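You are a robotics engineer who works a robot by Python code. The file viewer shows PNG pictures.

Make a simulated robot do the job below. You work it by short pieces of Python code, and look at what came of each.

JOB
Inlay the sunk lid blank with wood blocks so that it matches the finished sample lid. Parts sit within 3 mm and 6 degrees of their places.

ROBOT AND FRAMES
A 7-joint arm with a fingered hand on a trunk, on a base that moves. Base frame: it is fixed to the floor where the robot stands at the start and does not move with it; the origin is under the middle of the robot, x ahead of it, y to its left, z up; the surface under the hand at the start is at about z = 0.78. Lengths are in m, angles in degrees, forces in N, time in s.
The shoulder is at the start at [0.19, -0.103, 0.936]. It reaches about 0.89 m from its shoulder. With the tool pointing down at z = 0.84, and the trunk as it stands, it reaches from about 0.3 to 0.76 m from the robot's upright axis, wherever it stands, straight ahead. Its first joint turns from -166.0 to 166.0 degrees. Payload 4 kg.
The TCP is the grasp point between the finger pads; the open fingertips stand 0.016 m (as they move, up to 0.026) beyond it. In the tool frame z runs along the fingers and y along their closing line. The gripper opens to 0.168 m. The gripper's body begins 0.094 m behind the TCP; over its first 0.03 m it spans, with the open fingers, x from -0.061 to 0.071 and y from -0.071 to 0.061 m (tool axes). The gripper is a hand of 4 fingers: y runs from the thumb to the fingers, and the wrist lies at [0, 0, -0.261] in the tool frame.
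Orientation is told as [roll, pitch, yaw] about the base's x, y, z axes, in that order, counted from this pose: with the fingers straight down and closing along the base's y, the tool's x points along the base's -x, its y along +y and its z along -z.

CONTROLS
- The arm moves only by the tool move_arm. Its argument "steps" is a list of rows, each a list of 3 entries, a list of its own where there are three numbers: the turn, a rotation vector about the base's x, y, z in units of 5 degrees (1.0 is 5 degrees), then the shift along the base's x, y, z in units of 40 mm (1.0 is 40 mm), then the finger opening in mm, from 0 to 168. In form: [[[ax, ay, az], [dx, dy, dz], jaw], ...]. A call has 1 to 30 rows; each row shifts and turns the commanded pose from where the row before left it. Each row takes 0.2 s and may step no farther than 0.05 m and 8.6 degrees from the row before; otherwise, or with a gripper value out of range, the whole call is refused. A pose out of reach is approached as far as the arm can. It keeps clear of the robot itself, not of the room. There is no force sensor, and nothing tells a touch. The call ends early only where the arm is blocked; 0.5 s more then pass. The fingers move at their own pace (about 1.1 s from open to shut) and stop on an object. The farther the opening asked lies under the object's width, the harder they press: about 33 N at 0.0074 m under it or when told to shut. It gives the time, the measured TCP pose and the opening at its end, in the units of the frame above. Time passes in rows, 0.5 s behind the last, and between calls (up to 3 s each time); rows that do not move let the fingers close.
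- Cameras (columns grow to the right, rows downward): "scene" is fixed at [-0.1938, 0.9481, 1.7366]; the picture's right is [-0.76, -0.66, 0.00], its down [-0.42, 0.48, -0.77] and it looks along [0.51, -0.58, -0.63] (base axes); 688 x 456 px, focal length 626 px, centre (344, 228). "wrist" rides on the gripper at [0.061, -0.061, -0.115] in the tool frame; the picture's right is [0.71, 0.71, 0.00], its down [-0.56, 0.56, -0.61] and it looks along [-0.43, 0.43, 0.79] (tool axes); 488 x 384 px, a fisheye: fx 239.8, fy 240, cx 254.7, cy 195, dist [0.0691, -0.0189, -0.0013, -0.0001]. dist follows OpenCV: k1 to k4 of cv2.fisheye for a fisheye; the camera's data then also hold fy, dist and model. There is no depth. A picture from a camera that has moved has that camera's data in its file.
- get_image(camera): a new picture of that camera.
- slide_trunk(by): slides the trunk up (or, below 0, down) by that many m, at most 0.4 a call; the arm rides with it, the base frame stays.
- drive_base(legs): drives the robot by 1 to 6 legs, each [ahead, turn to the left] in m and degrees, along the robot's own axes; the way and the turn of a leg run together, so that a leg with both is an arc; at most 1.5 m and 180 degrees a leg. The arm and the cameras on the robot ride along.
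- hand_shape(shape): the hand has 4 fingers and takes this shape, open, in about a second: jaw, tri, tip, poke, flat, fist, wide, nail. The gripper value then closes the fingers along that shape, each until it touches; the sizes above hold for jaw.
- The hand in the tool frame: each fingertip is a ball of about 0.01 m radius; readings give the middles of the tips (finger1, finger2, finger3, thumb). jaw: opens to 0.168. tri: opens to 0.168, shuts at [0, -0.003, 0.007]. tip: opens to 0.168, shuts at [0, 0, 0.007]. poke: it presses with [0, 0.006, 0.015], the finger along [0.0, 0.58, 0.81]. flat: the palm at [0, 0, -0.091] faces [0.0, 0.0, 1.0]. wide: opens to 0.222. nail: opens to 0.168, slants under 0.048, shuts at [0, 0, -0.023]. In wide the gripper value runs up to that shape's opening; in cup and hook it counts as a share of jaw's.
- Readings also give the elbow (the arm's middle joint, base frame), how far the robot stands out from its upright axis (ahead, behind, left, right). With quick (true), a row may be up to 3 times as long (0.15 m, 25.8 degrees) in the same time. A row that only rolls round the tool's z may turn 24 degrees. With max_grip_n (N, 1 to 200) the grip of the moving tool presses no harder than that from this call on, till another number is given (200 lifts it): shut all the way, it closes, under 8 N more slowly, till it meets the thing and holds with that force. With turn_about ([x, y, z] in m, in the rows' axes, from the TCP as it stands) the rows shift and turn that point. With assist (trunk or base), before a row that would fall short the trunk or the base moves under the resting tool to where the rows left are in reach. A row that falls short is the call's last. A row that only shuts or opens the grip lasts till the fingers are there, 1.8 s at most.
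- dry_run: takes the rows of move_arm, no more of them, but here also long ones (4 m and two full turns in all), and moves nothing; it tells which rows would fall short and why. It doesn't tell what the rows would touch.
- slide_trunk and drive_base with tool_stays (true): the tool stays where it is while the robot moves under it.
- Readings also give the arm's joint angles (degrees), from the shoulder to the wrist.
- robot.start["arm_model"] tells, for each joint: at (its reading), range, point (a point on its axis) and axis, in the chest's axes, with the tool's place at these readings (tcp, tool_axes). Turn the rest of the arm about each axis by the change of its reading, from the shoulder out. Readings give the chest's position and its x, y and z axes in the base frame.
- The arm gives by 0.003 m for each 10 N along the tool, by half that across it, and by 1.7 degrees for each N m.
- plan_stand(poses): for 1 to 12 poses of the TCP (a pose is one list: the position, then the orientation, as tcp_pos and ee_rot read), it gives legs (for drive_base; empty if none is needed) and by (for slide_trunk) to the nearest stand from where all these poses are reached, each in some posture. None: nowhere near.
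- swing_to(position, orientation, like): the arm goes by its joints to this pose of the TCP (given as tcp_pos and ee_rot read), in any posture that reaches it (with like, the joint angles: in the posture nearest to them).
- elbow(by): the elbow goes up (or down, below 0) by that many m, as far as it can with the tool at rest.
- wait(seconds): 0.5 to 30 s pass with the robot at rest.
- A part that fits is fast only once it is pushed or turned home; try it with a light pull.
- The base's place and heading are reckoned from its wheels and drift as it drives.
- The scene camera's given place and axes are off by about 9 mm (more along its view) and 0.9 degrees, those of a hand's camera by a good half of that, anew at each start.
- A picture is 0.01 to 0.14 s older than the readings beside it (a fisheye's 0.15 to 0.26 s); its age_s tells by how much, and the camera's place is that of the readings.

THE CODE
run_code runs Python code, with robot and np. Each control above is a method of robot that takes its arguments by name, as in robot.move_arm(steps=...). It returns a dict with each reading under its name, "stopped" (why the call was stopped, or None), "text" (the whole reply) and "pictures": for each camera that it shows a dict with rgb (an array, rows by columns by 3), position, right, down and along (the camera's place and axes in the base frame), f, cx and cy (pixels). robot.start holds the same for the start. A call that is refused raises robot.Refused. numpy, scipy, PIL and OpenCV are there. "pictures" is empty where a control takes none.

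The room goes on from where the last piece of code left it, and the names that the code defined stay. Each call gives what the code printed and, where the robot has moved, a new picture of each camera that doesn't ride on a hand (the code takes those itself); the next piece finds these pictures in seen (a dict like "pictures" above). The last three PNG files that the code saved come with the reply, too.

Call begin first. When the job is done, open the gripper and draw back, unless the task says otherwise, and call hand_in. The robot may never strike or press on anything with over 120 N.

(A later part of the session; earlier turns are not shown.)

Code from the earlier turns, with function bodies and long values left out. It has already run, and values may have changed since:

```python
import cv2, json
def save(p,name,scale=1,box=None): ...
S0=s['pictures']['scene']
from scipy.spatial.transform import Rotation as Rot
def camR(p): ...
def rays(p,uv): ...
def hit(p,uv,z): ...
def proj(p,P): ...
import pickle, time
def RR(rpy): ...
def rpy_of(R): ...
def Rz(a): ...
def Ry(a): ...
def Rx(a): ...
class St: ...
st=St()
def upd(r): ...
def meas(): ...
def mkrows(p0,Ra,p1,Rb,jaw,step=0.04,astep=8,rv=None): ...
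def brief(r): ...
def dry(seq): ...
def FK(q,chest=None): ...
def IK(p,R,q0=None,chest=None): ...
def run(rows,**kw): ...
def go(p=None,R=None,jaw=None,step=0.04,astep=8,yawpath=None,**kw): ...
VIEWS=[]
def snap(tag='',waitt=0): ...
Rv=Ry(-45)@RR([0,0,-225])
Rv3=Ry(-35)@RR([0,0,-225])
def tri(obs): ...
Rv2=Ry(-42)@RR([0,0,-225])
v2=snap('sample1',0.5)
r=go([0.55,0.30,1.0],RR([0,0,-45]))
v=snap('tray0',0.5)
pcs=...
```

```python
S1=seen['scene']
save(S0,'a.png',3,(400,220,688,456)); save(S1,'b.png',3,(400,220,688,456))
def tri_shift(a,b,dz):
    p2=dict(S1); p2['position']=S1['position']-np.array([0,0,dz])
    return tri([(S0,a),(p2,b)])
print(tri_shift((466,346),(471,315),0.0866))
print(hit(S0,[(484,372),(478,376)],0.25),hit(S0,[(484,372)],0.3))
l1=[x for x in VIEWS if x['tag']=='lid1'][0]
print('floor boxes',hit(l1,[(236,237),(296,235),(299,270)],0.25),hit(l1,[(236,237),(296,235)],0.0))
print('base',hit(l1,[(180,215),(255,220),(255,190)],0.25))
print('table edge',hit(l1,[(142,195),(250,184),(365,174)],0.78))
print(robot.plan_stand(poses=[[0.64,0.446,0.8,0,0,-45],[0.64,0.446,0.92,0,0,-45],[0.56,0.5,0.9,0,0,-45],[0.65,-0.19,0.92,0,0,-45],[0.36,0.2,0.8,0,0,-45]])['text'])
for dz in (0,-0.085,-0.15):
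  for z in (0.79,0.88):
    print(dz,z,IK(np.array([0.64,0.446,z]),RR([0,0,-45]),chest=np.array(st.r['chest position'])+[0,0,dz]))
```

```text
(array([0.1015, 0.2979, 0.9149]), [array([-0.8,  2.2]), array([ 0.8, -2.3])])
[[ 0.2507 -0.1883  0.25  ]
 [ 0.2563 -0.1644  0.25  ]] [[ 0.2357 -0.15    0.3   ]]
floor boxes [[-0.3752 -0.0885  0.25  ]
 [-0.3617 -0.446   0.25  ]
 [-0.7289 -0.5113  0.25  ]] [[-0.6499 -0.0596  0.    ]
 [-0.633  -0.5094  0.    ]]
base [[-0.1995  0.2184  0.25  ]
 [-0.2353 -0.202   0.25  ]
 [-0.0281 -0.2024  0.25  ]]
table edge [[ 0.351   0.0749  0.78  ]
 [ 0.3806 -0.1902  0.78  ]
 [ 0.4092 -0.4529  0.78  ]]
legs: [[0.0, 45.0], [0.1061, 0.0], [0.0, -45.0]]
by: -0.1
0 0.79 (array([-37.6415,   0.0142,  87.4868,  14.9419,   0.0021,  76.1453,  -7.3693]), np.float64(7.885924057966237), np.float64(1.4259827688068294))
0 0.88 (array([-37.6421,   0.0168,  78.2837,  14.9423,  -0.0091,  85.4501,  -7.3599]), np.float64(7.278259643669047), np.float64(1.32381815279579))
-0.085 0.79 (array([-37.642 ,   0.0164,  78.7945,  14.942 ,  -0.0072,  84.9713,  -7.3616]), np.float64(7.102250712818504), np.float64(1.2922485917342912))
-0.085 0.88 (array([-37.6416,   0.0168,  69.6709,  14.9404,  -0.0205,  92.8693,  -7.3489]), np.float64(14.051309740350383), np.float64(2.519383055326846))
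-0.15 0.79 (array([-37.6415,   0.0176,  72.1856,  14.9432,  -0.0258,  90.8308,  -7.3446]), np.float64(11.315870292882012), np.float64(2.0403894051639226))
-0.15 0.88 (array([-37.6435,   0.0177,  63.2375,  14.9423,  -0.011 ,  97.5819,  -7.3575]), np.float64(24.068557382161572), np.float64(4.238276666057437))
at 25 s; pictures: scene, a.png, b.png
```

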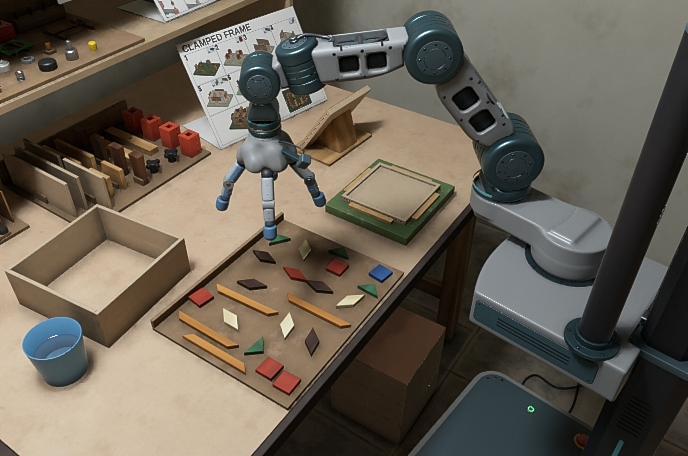

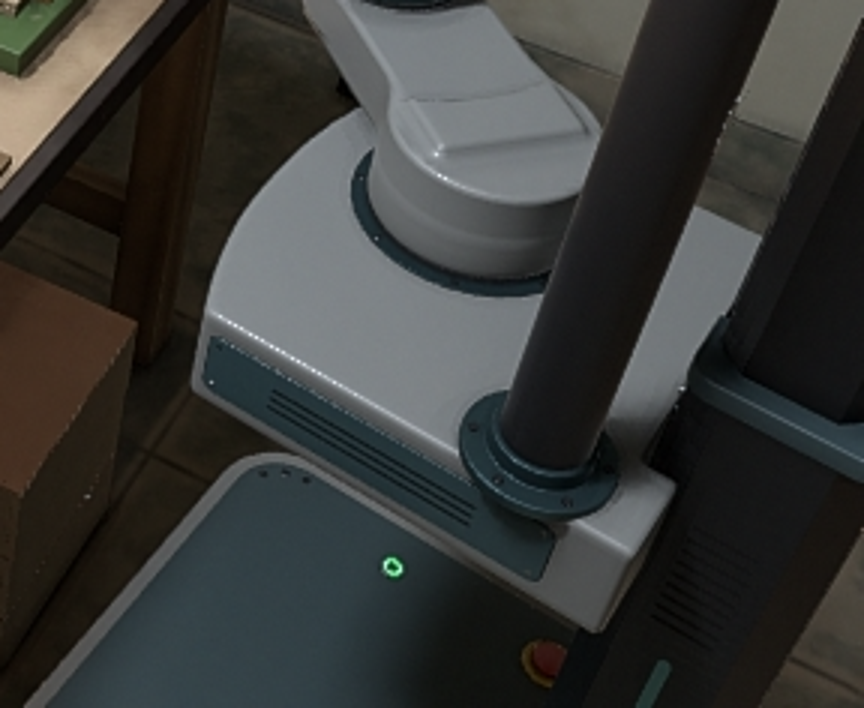

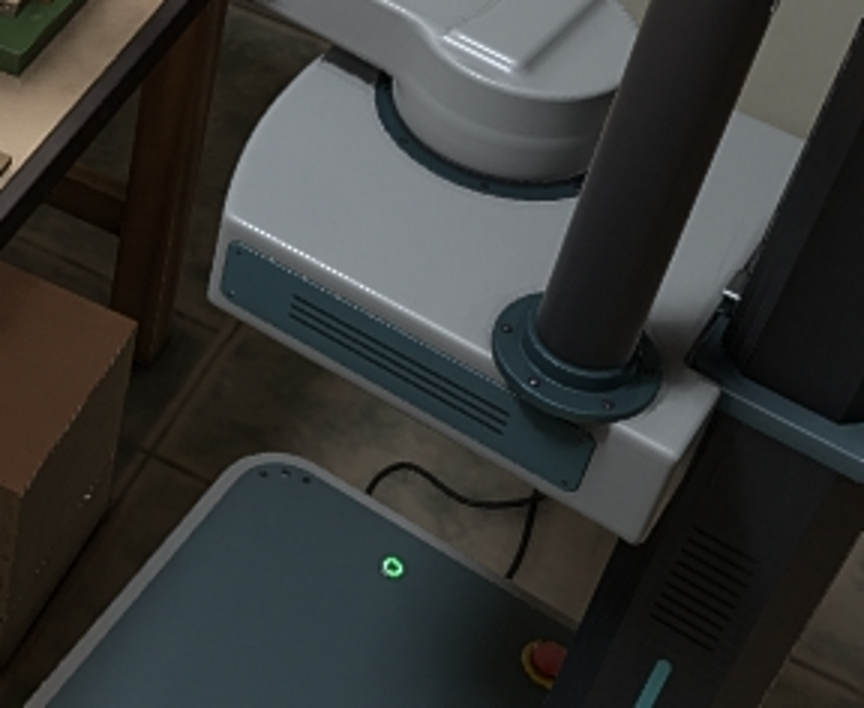

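```python
print(hit(S0,[(399,446),(331,404)],0.0))
for z in (0.25,0.3,0.35): print(z,hit(S0,[(406,385),(445,326)],z))
for z in (0.7,0.75,0.8): print(z,hit(S0,[(466,346),(469,322),(484,277)],z))
```

```text
[[ 0.3755  0.0347  0.    ]
 [ 0.6343  0.0588 -0.    ]]
0.25 [[ 0.3954 -0.0018  0.25  ]
 [ 0.4368 -0.2626  0.25  ]]
0.3 [[ 0.3756  0.0302  0.3   ]
 [ 0.4156 -0.2219  0.3   ]]
0.35 [[ 0.3558  0.0621  0.35  ]
 [ 0.3944 -0.1812  0.35  ]]
0.7 [[ 0.1807  0.1217  0.7   ]
 [ 0.2125  0.0594  0.7   ]
 [ 0.2626 -0.0865  0.7   ]]
0.75 [[ 0.1626  0.1616  0.75  ]
 [ 0.1929  0.1022  0.75  ]
 [ 0.2405 -0.0366  0.75  ]]
0.8 [[0.1445 0.2014 0.8   ]
 [0.1733 0.1451 0.8   ]
 [0.2185 0.0133 0.8   ]]
at 25 s; pictures: none, as the robot has not moved
```

```python
r=upd(robot.drive_base(legs=[[0.055,0]])); print(r['text'])
acc=[]
for i in range(4):
    r=upd(robot.wait(seconds=0.5)); acc.append(r['tcp_pos']+r['ee_rot']); print(r['tcp_pos'],r['ee_rot'],r['joint angles'],r['chest position'],r['robot x, y, heading'])
for i in range(4):
    r=upd(robot.move_arm(steps=[[[0,0,0],[0,0,0],168]])); acc.append(r['tcp_pos']+r['ee_rot']); print(r['tcp_pos'],r['ee_rot'],r['joint angles'],r['chest position'],r['robot x, y, heading'])
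print(np.mean(acc,0))
```

```text
time_s: 26.0
tcp_pos: [0.6052, 0.3013, 0.9983]
ee_rot: [0.0, 0.0, -45.1]
gripper_width: 0.168
shape: jaw
fingertips: [[0.0926, 0.0005, 0.0067], [0.0003, 0.0935, 0.0062], [-0.0925, -0.0003, 0.0065], [-0.0001, -0.0937, 0.0072]]
joint angles: [3.7, -47.6, 30.7, 76.0, 0.0, 73.3, -0.9]
elbow: [0.3972, 0.1041, 1.3083]
trunk travel left (down, up): [-0.585, 0.005]
robot x, y, heading: [0.0544, -0.002, 0.1]
stands out: [0.631, 0.255, 0.382, 0.267]
chest position: [0.0552, 0.0005, 1.1006]
chest axes: [[1.0, 0.0005, -0.0006], [-0.0005, 1.0, -0.0002], [0.0006, 0.0002, 1.0]]
[0.6032, 0.3011, 1.0003] [0.0, -0.1, -45.2] [3.8, -47.6, 30.7, 76.0, 0.0, 73.3, -0.9] [0.0536, 0.001, 1.1012] [0.0543, -0.002, 0.1]
[0.6032, 0.3012, 1.0003] [0.0, -0.1, -45.2] [3.8, -47.6, 30.7, 76.0, 0.0, 73.3, -0.9] [0.0536, 0.0011, 1.1012] [0.0542, -0.002, 0.1]
[0.6032, 0.3011, 1.0003] [0.0, -0.1, -45.2] [3.8, -47.6, 30.7, 76.0, 0.0, 73.3, -0.9] [0.0536, 0.0011, 1.1012] [0.0542, -0.002, 0.1]
[0.6032, 0.3012, 1.0003] [-0.1, 0.0, -45.1] [3.8, -47.6, 30.7, 76.0, 0.0, 73.3, -0.9] [0.0536, 0.0011, 1.1012] [0.0543, -0.002, 0.1]
[0.6032, 0.3011, 1.0003] [0.0, -0.1, -45.1] [3.8, -47.6, 30.7, 76.0, 0.0, 73.3, -0.9] [0.0536, 0.0011, 1.1012] [0.0543, -0.002, 0.1]
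[0.6032, 0.3012, 1.0003] [0.0, -0.1, -45.1] [3.8, -47.6, 30.7, 76.0, 0.0, 73.3, -0.9] [0.0536, 0.0011, 1.1012] [0.0543, -0.002, 0.1]
[0.6032, 0.3012, 1.0003] [0.0, 0.0, -45.1] [3.8, -47.6, 30.7, 76.0, 0.0, 73.3, -0.9] [0.0536, 0.0011, 1.1012] [0.0543, -0.002, 0.1]
[0.6032, 0.3012, 1.0003] [-0.1, 0.0, -45.1] [3.8, -47.6, 30.7, 76.0, 0.0, 73.3, -0.9] [0.0536, 0.0011, 1.1012] [0.0543, -0.002, 0.1]
[  0.6032   0.3012   1.0003  -0.025   -0.0625 -45.1375]
at 29 s; pictures: scene
```

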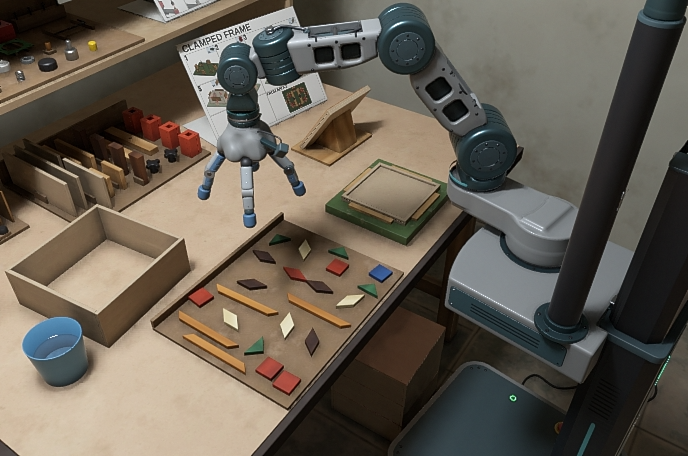

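```python
st.p=np.array([0.6045,0.3005,1.0]); st.R=RR([0,0,-45]); st.yaw=-45.
def goy(p=None,yaw=None,jaw=None,**kw):
    yaw=st.yaw if yaw is None else yaw
    d=yaw-st.yaw; st.yaw=float(yaw)
    return go(p,RR([0,0,yaw]),jaw,yawpath=d,**kw)
CAL=[]
def view_at(c,z,yaw,tag,ahead=0.03):
    az=np.radians(yaw+45); p=[c[0]-ahead*np.cos(az),c[1]-ahead*np.sin(az),z]
    r=goy(p,yaw); v=snap(tag,0.6); CAL.append(v)
    print(tag,np.round(p,3),yaw,'err',np.round((v['tcp']-st.p)*1000,1),v['rot'],v['q'])
    return v
for c,z,yaw in [((0.52,0.22),0.94,-45),((0.50,0.43),0.94,-45),((0.50,0.43),0.94,45),((0.52,0.22),0.94,45),((0.52,0.32),1.02,90),((0.5,0.32),1.02,-90),((0.52,0.22),0.94,-135),((0.50,0.43),0.94,-135),((0.50,0.43),0.94,-205),((0.52,0.22),0.94,-205)]:
    view_at(c,z,yaw,'tray%d'%len(CAL))
def mosaic(ims,n):
    ims=[i['rgb'] if isinstance(i,dict) else i for i in ims]
    while len(ims)%n: ims.append(np.zeros_like(ims[0]))
    return np.vstack([np.hstack(ims[i:i+n]) for i in range(0,len(ims),n)])
save(mosaic(CAL[:6],3),'a.png'); save(mosaic(CAL[6:],2),'b.png')
```

```text
tray0 [0.49 0.22 0.94] -45 err [-0.4  0.3  0.3] [ -0.1   0.  -45.1] [17.3, -68.3, 13.8, 113.9, 0.0, 52.3, 6.2]
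tray1 [0.47 0.43 0.94] -45 err [0.  0.3 0. ] [  0.    0.  -45.1] [-9.7, -54.7, 33.5, 83.9, 0.0, 62.6, 19.6]
tray2 [0.5  0.4  0.94] 45 err [-0.2  2.  -1.8] [ 0.2  0.1 44.8] [-0.6, -60.4, 35.6, 80.4, -0.5, 64.0, -73.3]
tray3 [0.52 0.19 0.94] 45 err [-0.5  0.8 -1. ] [ 0.2  0.2 44.8] [24.3, -69.6, 17.0, 109.4, -0.4, 53.6, -89.2]
tray4 [0.541 0.299 1.02 ] 90 err [-0.2 -0.4 -1.7] [-0.3 -0.1 89.7] [13.5, -65.6, 24.9, 81.5, 0.7, 73.4, -128.2]
tray5 [0.479 0.341 1.02 ] -90 err [-0.5 -1.5 -1.1] [  0.2   0.  -90.3] [-3.0, -56.4, 15.4, 94.4, 0.5, 70.1, 59.3]
tray6 [0.52 0.25 0.94] -135 err [-2.  -0.6  1.7] [  -0.1   -0.2 -135.3] [4.8, -52.3, 15.7, 111.0, -0.2, 53.6, 93.1]
tray7 [0.5  0.46 0.94] -135 err [ 0.6 -0.9 -0.5] [   0.     0.1 -135.3] [-18.8, -41.7, 38.0, 76.3, -0.1, 65.7, 105.9]
tray8 [0.528 0.44  0.94 ] -205 err [-0.5  0.4 -1.7] [  0.   -0.1 154.8] [-21.5, -33.8, 36.6, 78.9, -0.4, 64.5, 170.9]
tray9 [0.548 0.23  0.94 ] -205 err [-0.6 -0.5  0.8] [  0.   -0.2 154.8] [1.4, -42.4, 15.4, 111.4, -0.3, 53.2, 156.4]
at 57 s; pictures: scene, a.png, b.png
```

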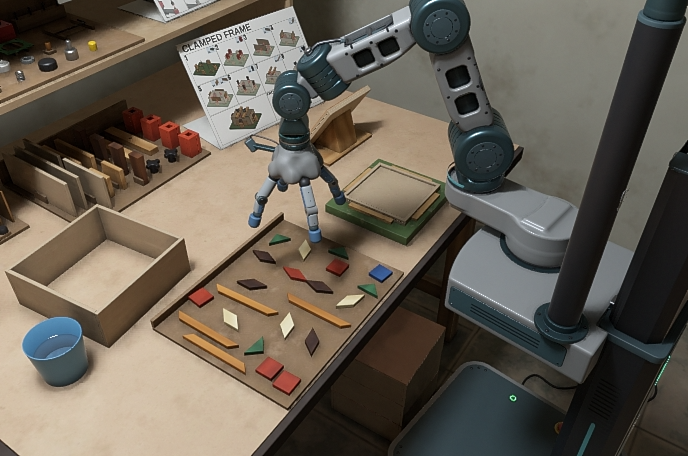

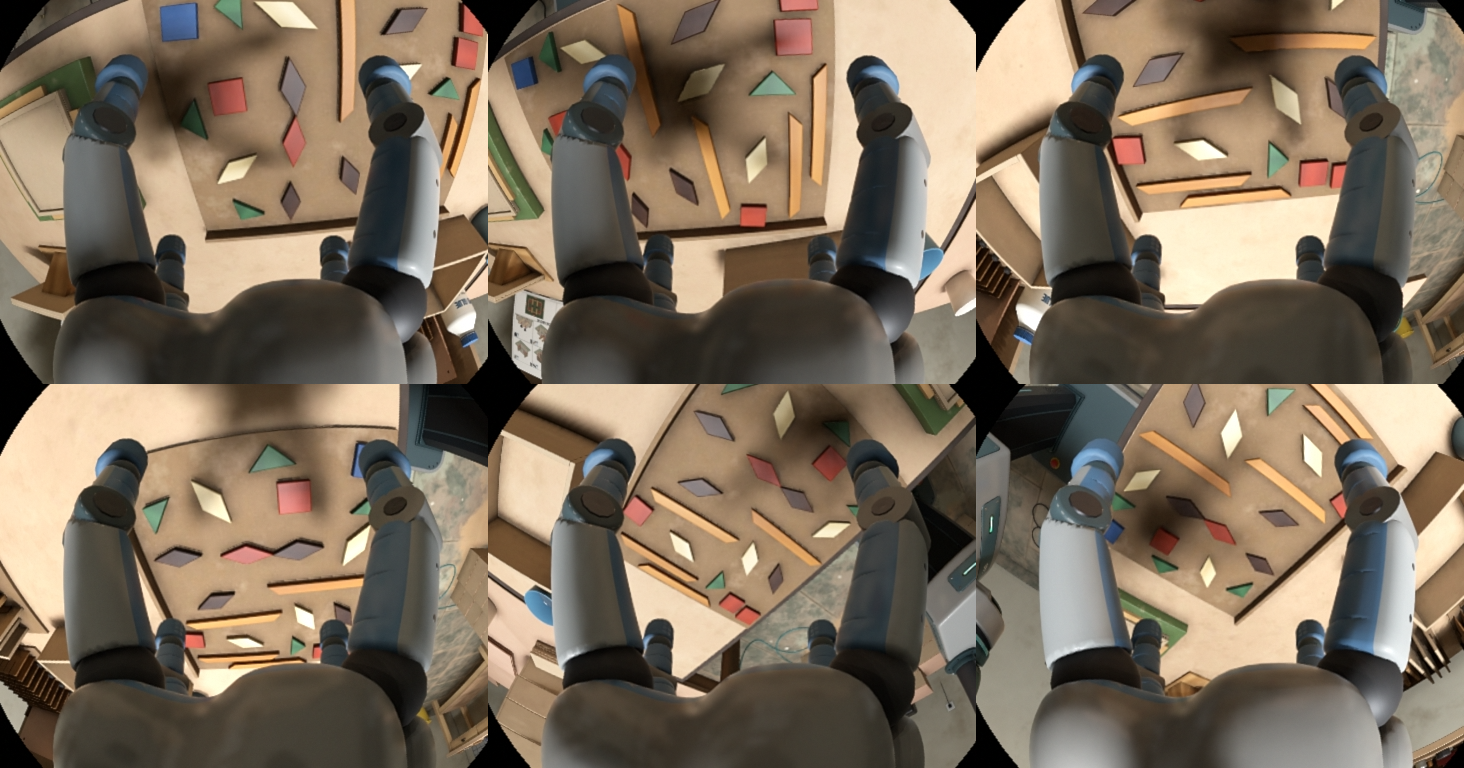

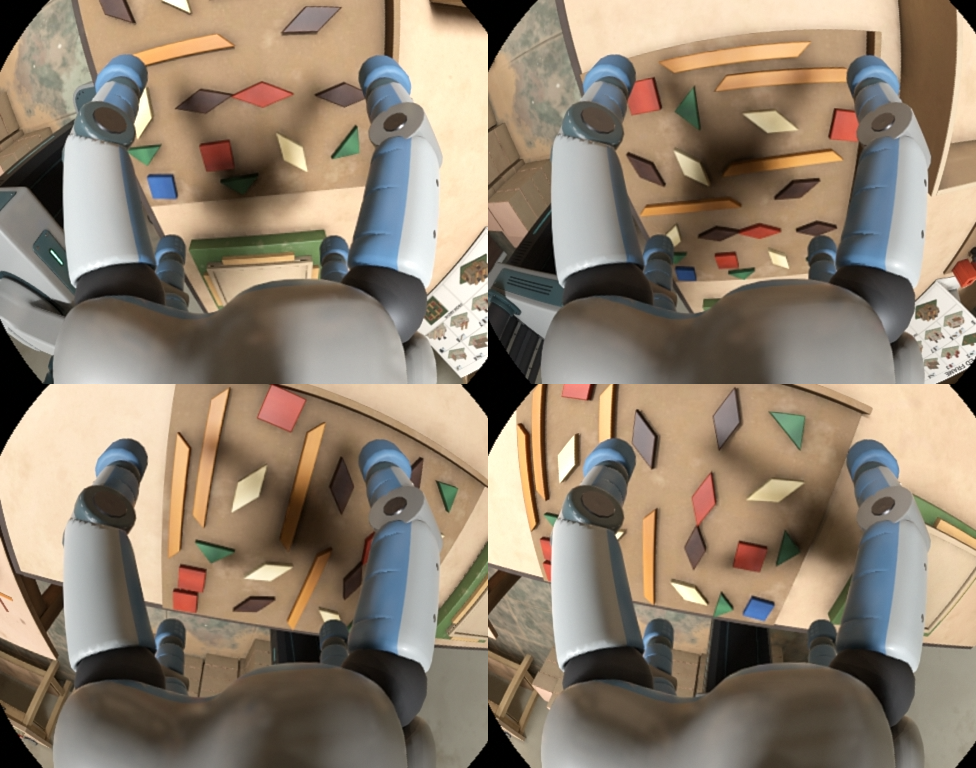

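```python
LV=[]
for c,z,yaw in [((0.56,-0.10),0.95,-215),((0.56,-0.10),0.93,-135),((0.56,-0.10),0.93,-45),((0.56,-0.10),0.93,45),((0.56,-0.10),0.87,0),((0.56,-0.10),0.87,-90)]:
    LV.append(view_at(c,z,yaw,'lid%d'%len(LV),ahead=0.02))
save(mosaic(LV[:4],2),'a.png',1.5); save(mosaic(LV[4:],2),'b.png',1.5)
```

```text
lid0 [ 0.58  -0.097  0.95 ] -215 err [-1.7 -2.  -0.4] [  0.    0.2 144.6] [33.6, -32.6, 8.7, 118.5, 0.0, 52.5, 124.4]
lid1 [ 0.56 -0.08  0.93] -135 err [-1.7 -1.1 -1. ] [   0.1    0.  -135.3] [42.2, -47.7, 10.8, 120.6, 0.0, 48.6, 50.8]
lid2 [ 0.54 -0.1   0.93] -45 err [-1.2  0.  -0.8] [  0.    0.1 -45.4] [51.7, -56.9, 10.8, 120.7, 0.0, 48.5, -39.3]
lid3 [ 0.56 -0.12  0.93] 45 err [-2.4 -0.2  0.5] [ 0.   0.2 44.8] [59.1, -62.5, 17.7, 110.7, 0.1, 51.8, -131.2]
lid4 [ 0.546 -0.114  0.87 ] 0 err [-1.4 -0.2 -1. ] [ 0.2 -0.2 -0.1] [56.2, -60.0, 21.8, 119.5, -0.1, 38.5, -85.9]
lid5 [ 0.546 -0.086  0.87 ] -90 err [-1.9  0.9 -0.8] [  0.1   0.  -90.1] [49.2, -56.3, 19.6, 123.1, 0.1, 37.3, 7.3]
at 75 s; pictures: scene, a.png, b.png
```

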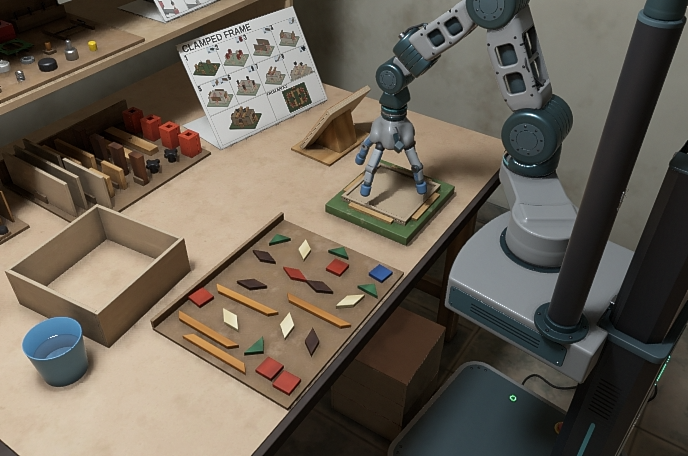

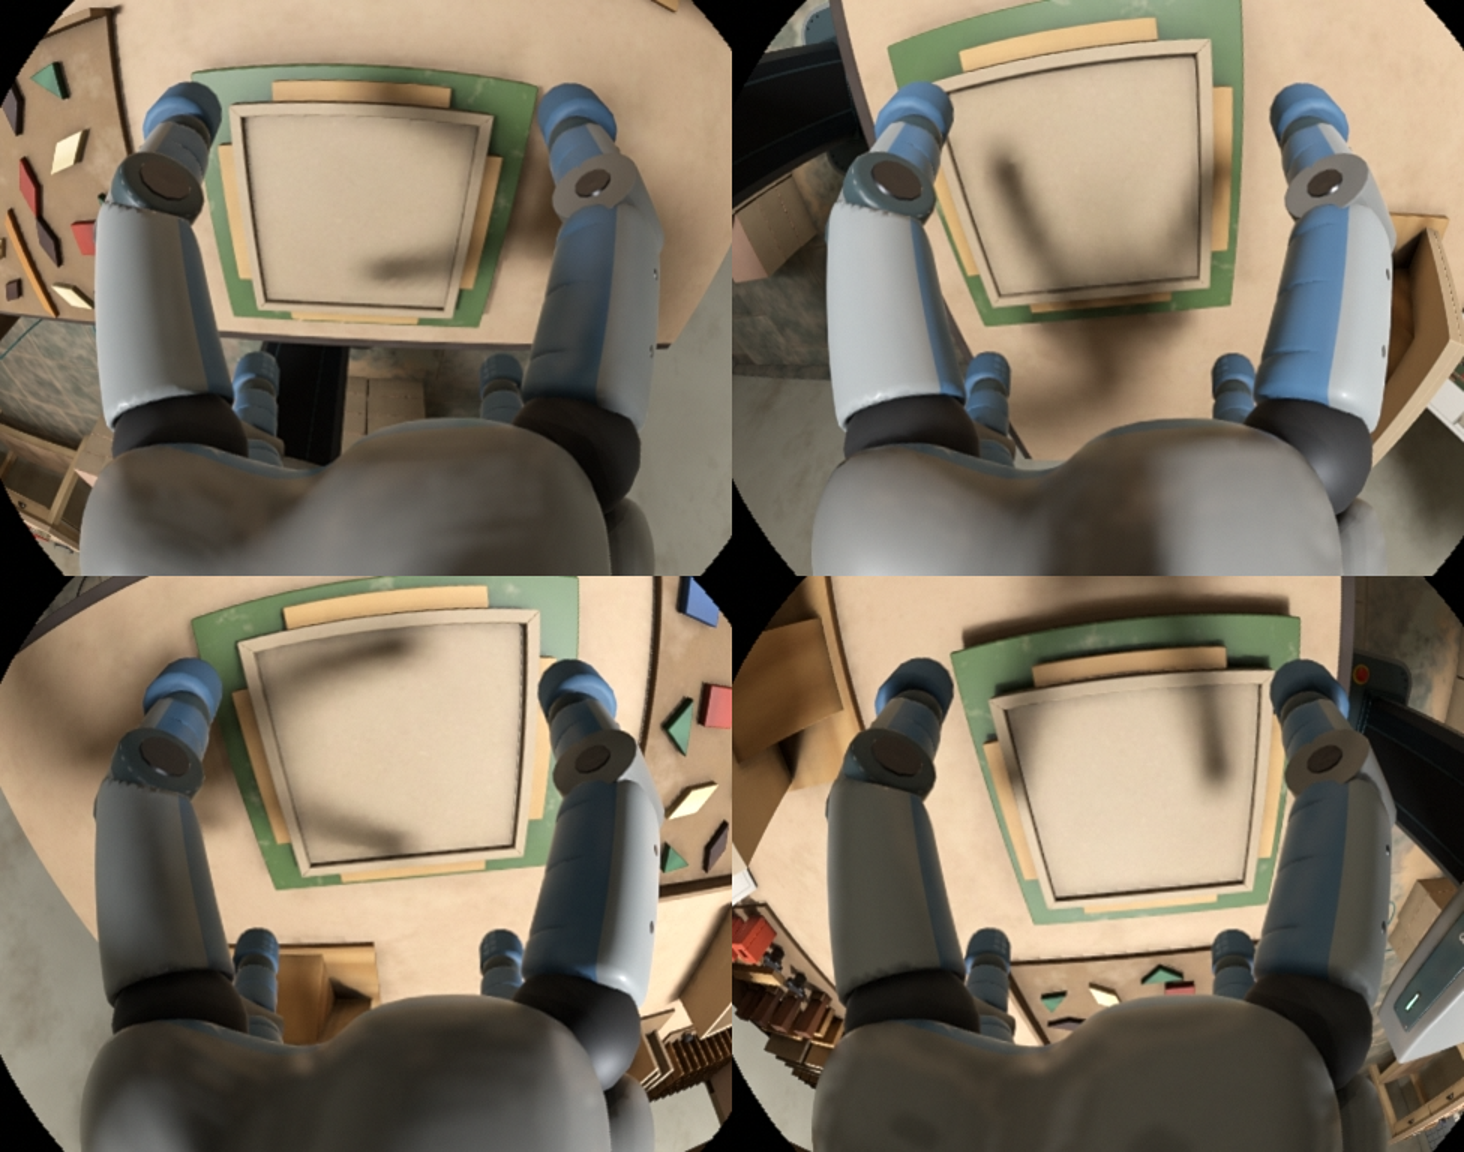

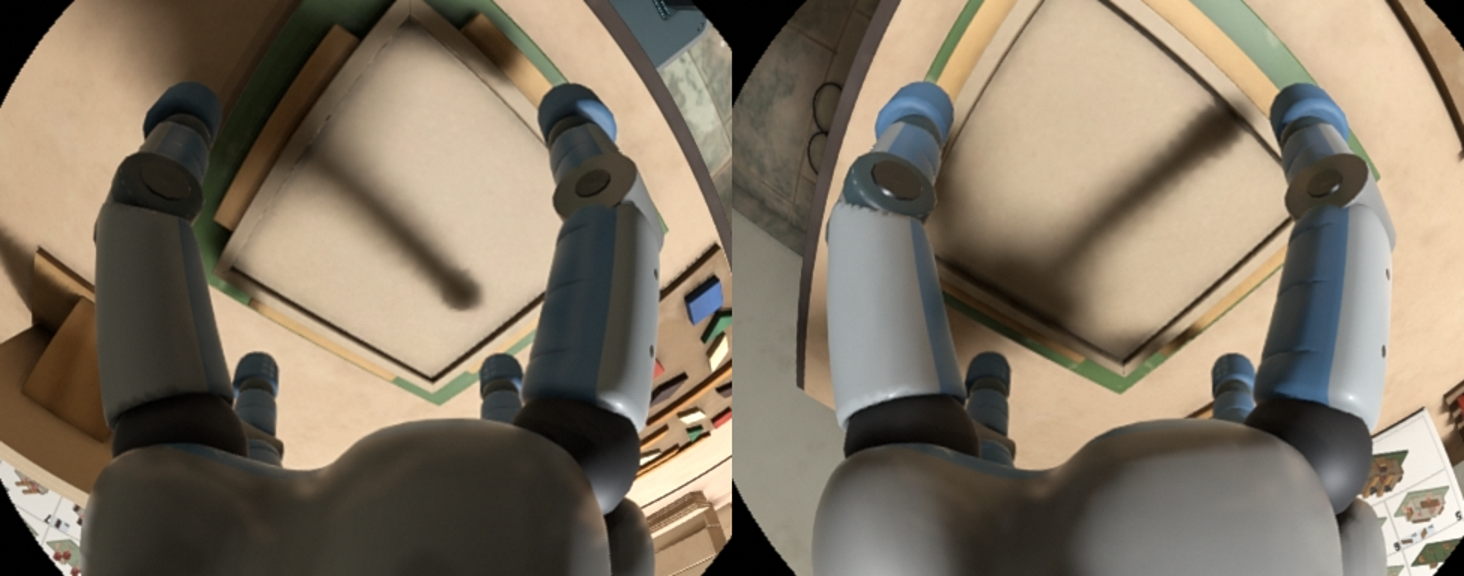

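```python
import os
print(os.cpu_count())
Ct=np.array([0.061,-0.061,-0.115])
# nominal camera in tool frame, from given data
Cs=[];Rs=[]
for v in CAL:
    R=RR(v['rot']); Cs.append(R.T@(v['position']-v['tcp'])); Rs.append(R.T@camR(v))
Ct0=np.mean(Cs,0); Rt0=Rot.from_matrix(np.array(Rs)).mean().as_matrix(); print(Ct0,np.std(Cs,0)); print(Rt0)
HE=np.zeros(6)
def camof(v,he=None,dv=None):
    he=HE if he is None else he
    p,R=v['cmd']
    if dv is None: dv=v.get('dv')
    if dv is not None:
        p=p+dv[:3]; R=Rot.from_rotvec(dv[3:]).as_matrix()@R
    Rc=R@Rot.from_rotvec(he[3:]).as_matrix()@Rt0
    return dict(rgb=v['rgb'],position=p+R@(Ct0+he[:3]),right=Rc[:,0],down=Rc[:,1],along=Rc[:,2],f=v['f'],fy=v['fy'],cx=v['cx'],cy=v['cy'],dist=v['dist'])
def ortho(c,ctr,z,half,res=0.0005,ang=0,interp=cv2.INTER_CUBIC):
    # picture: up=+x, left=+y (rotated by ang)
    hx,hy=(half,half) if np.isscalar(half) else half
    a=np.arange(hx,-hx,-res); b=np.arange(hy,-hy,-res)
    A,B=np.meshgrid(a,b,indexing='ij'); ca,sa=np.cos(np.radians(ang)),np.sin(np.radians(ang))
    P=np.stack([ctr[0]+ca*A-sa*B,ctr[1]+sa*A+ca*B,np.full(A.shape,z)],-1).reshape(-1,3)
    uv=proj(c,P).reshape(A.shape+(2,)).astype(np.float32)
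    return cv2.remap(c['rgb'],uv[...,0],uv[...,1],interp)
ims=[ortho(camof(CAL[i]),(0.51,0.33),0.79,(0.2,0.24),0.0005) for i in (0,1)]
save(mosaic(ims,2),'a.png')
save(ortho(camof(CAL[4]),(0.51,0.33),0.79,(0.2,0.24),0.0005),'b.png')
pickle.dump(VIEWS,open('views.pkl','wb'))
```

```text
2
[ 0.061  -0.0606 -0.1163] [0.001  0.001  0.0009]
[[ 0.707  -0.5578 -0.4348]
 [ 0.7072  0.5581  0.434 ]
 [ 0.0006 -0.6144  0.789 ]]
at 75 s; pictures: a.png, b.png
```

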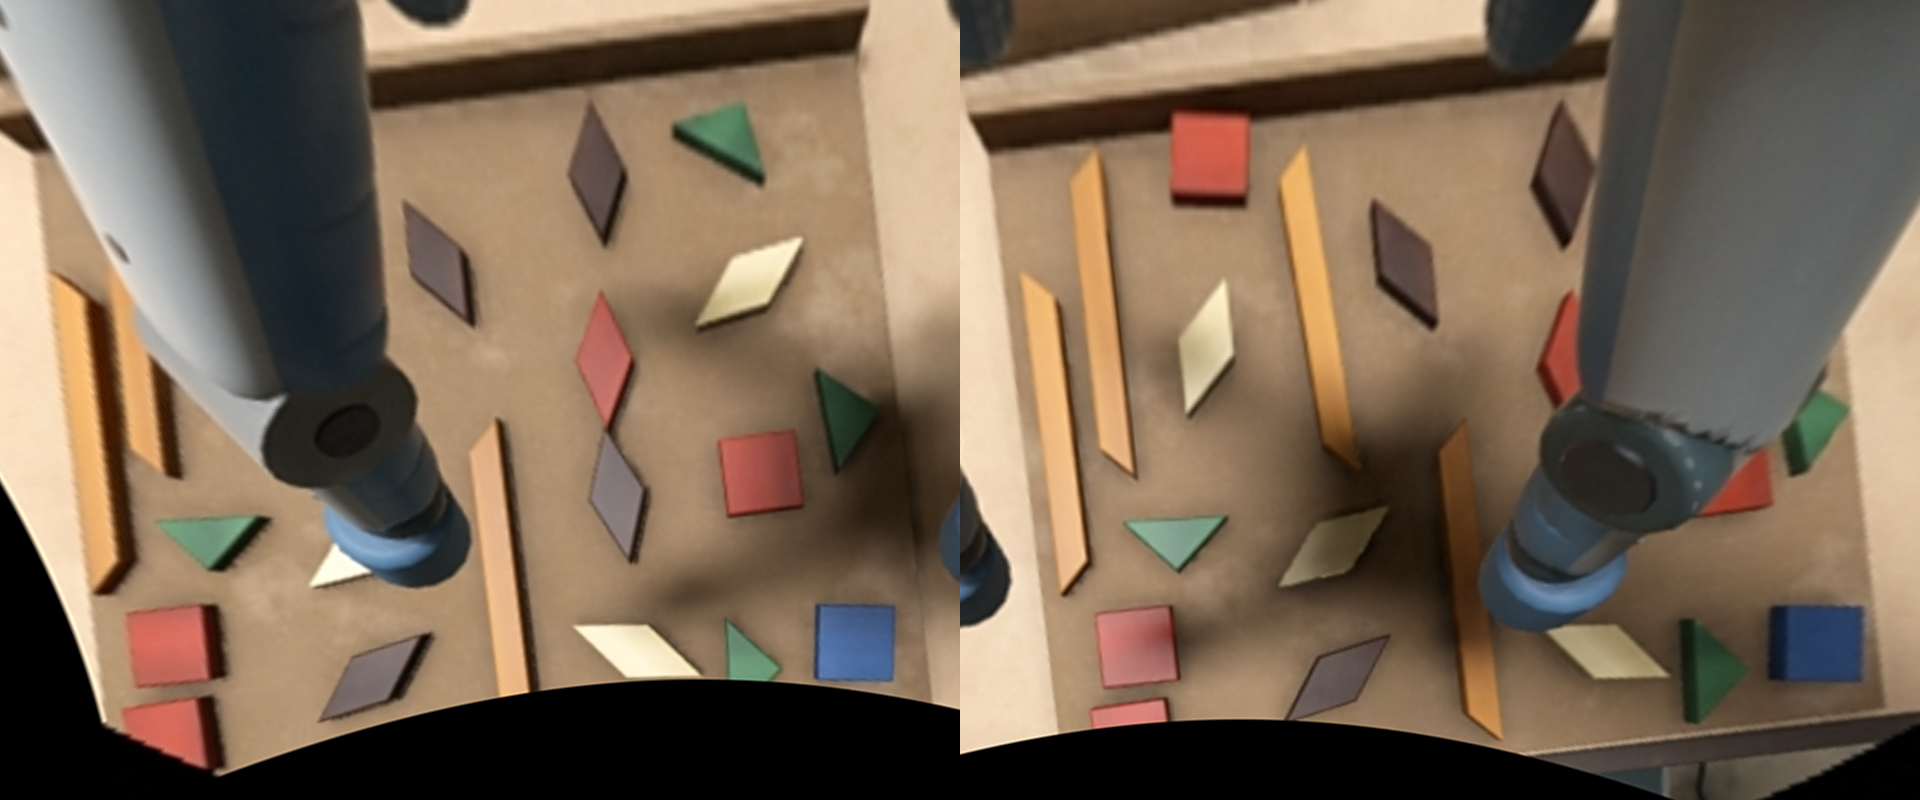

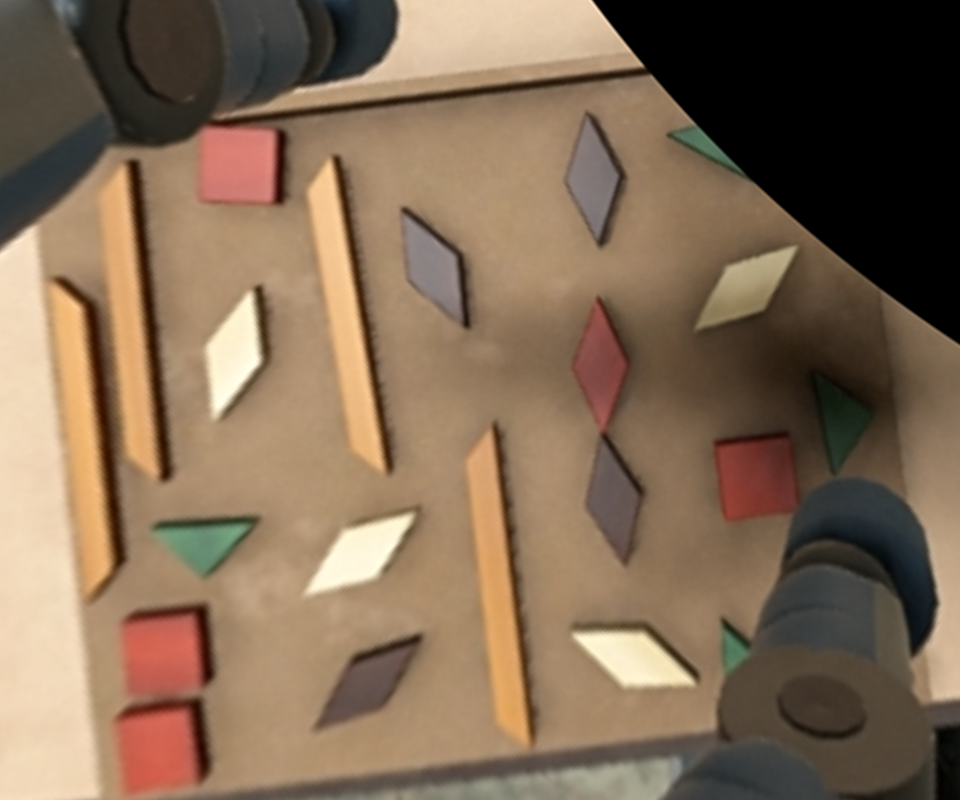

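```python
from scipy.special import ndtr
from scipy.ndimage import map_coordinates
DIM=dict(sq=0.0375,di=0.037,tr=0.037,sl=0.160,sw=0.015,h=0.006,ztop=0.79)
def shape(kind,D=None):
    D=DIM if D is None else D
    if kind=='sq': a=D['sq']/2; return np.array([[-a,-a],[a,-a],[a,a],[-a,a]])
    if kind=='di': l=D['di']*np.cos(np.pi/8); w=D['di']*np.sin(np.pi/8); return np.array([[-l,0],[0,-w],[l,0],[0,w]])
    if kind=='tr': b=D['tr']/np.sqrt(2); return np.array([[-b,-b/3],[b,-b/3],[0,2*b/3]])
    if kind=='st': l=D['sl']/2; w=D['sw']; return np.array([[-l,-w/2],[l,-w/2],[l-w,w/2],[-l+w,w/2]])
def R2(a): c,s=np.cos(np.radians(a)),np.sin(np.radians(a)); return np.array([[c,-s],[s,c]])
def poly(kind,pose,D=None): return shape(kind,D)@R2(pose[2]).T+np.array(pose[:2])
def o2w(c,r): return np.array([0.71-r*0.0005,0.57-c*0.0005])
def angof(v): return np.degrees(np.arctan2(v[1],v[0]))
PC={}
def di_(n,a,b): a,b=o2w(*a),o2w(*b); PC[n]=['di',np.r_[(a+b)/2,angof(b-a)]]
def tr_(n,a,ap,b): a,ap,b=o2w(*a),o2w(*ap),o2w(*b); PC[n]=['tr',np.r_[(a+b+ap)/3,angof(ap-(a+b)/2)-90]]
def sq_(n,*c): c=[o2w(*x) for x in c]; PC[n]=['sq',np.r_[np.mean(c,0),angof(c[1]-c[0]+c[2]-c[3])]]
def st_(n,a,b,left):
    a,b=o2w(*a),o2w(*b); d=(b-a)/np.linalg.norm(b-a); nrm=np.array([-d[1],d[0]])
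    if (nrm[1]>0)!=left: d=-d; nrm=-nrm
    PC[n]=['st',np.r_[(a+b)/2+nrm*0.0075,angof(d)]]
tr_('tA',(673,130),(744,103),(763,175)); tr_('tB',(818,370),(880,412),(838,470)); tr_('tC',(726,620),(780,668),(730,720)); tr_('tD',(165,522),(218,569),(267,517))
di_('d1',(590,102),(603,235)); di_('d2',(404,202),(468,318)); di_('d3',(607,428),(632,558)); di_('d4',(423,634),(319,720))
di_('c1',(803,238),(697,322)); di_('c2',(575,626),(706,679)); di_('c3',(265,280),(229,410)); di_('c4',(428,508),(320,586)); di_('xr',(601,293),(607,428))
sq_('q1',(722,437),(795,431),(802,504),(729,511)); sq_('xb',(819,605),(895,606),(893,681),(818,680)); sq_('q2',(214,111),(290,114),(286,194),(211,190)); sq_('q3',(136,613),(211,607),(217,681),(143,687)); sq_('q4',(131,708),(206,700),(214,775),(139,783))
st_('s1',(345,147),(398,468),True); st_('s2',(136,151),(174,473),True); st_('s3',(61,273),(103,590),False); st_('s4',(506,420),(543,739),True)
# hand mask for open jaw
MJ=np.zeros((384,488),np.uint8)
for pl in ([(92,62),(120,51),(152,62),(152,100),(138,150),(158,230),(190,228),(192,300),(230,290),(260,276),(315,276),(315,230),(348,230),(364,150),(355,70),(372,52),(405,55),(415,100),(446,140),(442,290),(445,384),(50,384),(60,250),(60,140),(75,100)],):
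    cv2.fillPoly(MJ,[np.array(pl,np.int32)],1)
yy,xx=np.mgrid[:384,:488]; EDGE=(np.hypot(xx-254.7,yy-195)>268)|(yy<3)|(xx<3)|(xx>484)|(yy>380)
MJ=(MJ>0)|EDGE
def edge_meas(c,A,B,hv,mask,nseg=2,rng=3.0,sig=0.75,t0=0.15,t1=0.85,inner=3.0,outer=3.0,fitw=False):
    # A,B 3D top edge (outward normal to the right of A->B seen from above); hv: vector from top to bottom edge
    img=c.get('f32')
    if img is None: img=c['f32']=c['rgb'].astype(np.float32)
    out=[]; d=B-A; L=np.linalg.norm(d); up=-hv/np.linalg.norm(hv); n3=np.cross(d/L,up)
    for k in range(nseg):
        ts=t0+(t1-t0)*(k+np.linspace(0.05,0.95,9))/nseg
        P=A+ts[:,None]*d; u=proj(c,P); tg=proj(c,P+d/L*1e-4)-u; tg/=np.linalg.norm(tg,axis=1,keepdims=True)
        m=np.stack([tg[:,1],-tg[:,0]],1); m*=np.sign(np.sum(m*(proj(c,P+n3*1e-4)-u),1))[:,None]
        w=float(np.mean(np.sum((proj(c,P+hv)-u)*m,1))); wv=max(w,0)
        s=np.arange(-rng-inner,rng+outer+wv+0.01,0.33)
        X=u[:,None,:]+s[None,:,None]*m[:,None,:]
        xi=np.round(X).astype(int)
        if xi[...,0].min()<0 or xi[...,1].min()<0 or xi[...,0].max()>=img.shape[1] or xi[...,1].max()>=img.shape[0]: continue
        if mask is not None and mask[xi[...,1],xi[...,0]].any(): continue
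        pr=cv2.remap(img,X[...,0].astype(np.float32),X[...,1].astype(np.float32),cv2.INTER_CUBIC).mean(0)
        ds=np.arange(-rng,rng+0.01,0.1)
        def score(wv):
            F1=ndtr((s[None]-ds[:,None])/sig); F2=ndtr((s[None]-ds[:,None]-wv)/sig)
            Bs=np.stack([1-F1,F1-F2,F2],-1)
            G=np.einsum('dsi,dsj->dij',Bs,Bs); pv=np.array([0.45,-1,0]); G=G+0.3*np.outer(pv,pv)
            b=np.einsum('dsi,sc->dic',Bs,pr); co=np.linalg.solve(G,b)
            e=((pr[None]-Bs@co)**2).sum((1,2))+0.3*((pv@co)**2).sum(-1)
            return e,co
        wbest=wv
        if fitw and wv>2.5:
            ws=np.arange(wv*0.5,wv*1.5,0.1); wbest=ws[np.argmin([score(x)[0].min() for x in ws])]
        e,co=score(wbest); i=int(np.argmin(e))
        if i==0 or i==len(ds)-1: continue
        curv=(e[i-1]+e[i+1]-2*e[i])/0.01; dl=ds[i]+0.1*(e[i-1]-e[i+1])/(2*(e[i-1]+e[i+1]-2*e[i])+1e-9)
        sd=np.sqrt((e[i]/len(s)*3+10)/max(curv/2,1e-6)*1.0)
        out.append(dict(t=ts[4],u=u[4]+dl*m[4],m=m[4],d=dl,w=w,wf=wbest,sd=sd,col=co[i]))
    return out
def piece_meas(c,kind,pose,z,h,mask,**kw):
    V=np.c_[poly(kind,pose),np.full(len(shape(kind)),z)]; res=[]
    for i in range(len(V)):
        A,B=V[i],V[(i+1)%len(V)]; L=np.linalg.norm(B-A)
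        ns=5 if L>0.1 else (1 if L<0.025 else 2)
        tt=dict(t0=0.1,t1=0.9) if L>0.1 else (dict(t0=0.3,t1=0.7) if L<0.025 else dict(t0=0.2,t1=0.8))
        for o in edge_meas(c,A,B,np.array([0,0,-h]),mask,nseg=ns,**tt,**kw): o['e']=i; res.append(o)
    return res
def draw(c,polys,scale=3,box=None,meas=(),closed=True):
    im=cv2.resize(c['rgb'],None,fx=scale,fy=scale,interpolation=cv2.INTER_CUBIC)
    for V in polys:
        V=np.array(V); pts=np.vstack([np.linspace(V[i],V[(i+1)%len(V)],8) for i in range(len(V))])
        uv=(proj(c,pts)+0.5)*scale-0.5
        cv2.polylines(im,[np.round(uv*16).astype(np.int32)],True,(0,255,255),1,cv2.LINE_AA,4)
    for o in meas:
        cv2.circle(im,tuple(np.round(((o['u']+0.5)*scale-0.5)*16).astype(int).tolist()),32,(255,0,255),-1,cv2.LINE_AA,4)
    if box: im=im[box[1]*scale:box[3]*scale,box[0]*scale:box[2]*scale]
    return im
def p3(kind,pose,z): V=poly(kind,pose); return np.c_[V,np.full(len(V),z)]
names=list(PC); TV=CAL[:10]
def collect(rng,fitw=False):
    obs=[]
    for vi,v in enumerate(TV):
        c=camof(v)
        for ni,n in enumerate(names):
            for o in piece_meas(c,PC[n][0],PC[n][1],DIM['ztop'],DIM['h'],MJ,rng=rng,inner=2,outer=2,fitw=fitw):
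                o['v']=vi;o['n']=ni;obs.append(o)
    return obs
t=time.time(); obs=collect(4); print(len(obs),time.time()-t)
for i,f in zip((3,8),'ab'):
    c=camof(TV[i]); save(draw(c,[p3(*PC[n],DIM['ztop']) for n in names],3,(60,0,440,300),[o for o in obs if o['v']==i]),f+'.png')
```

```text
1070 2.246218681335449
at 75 s; pictures: a.png, b.png
```

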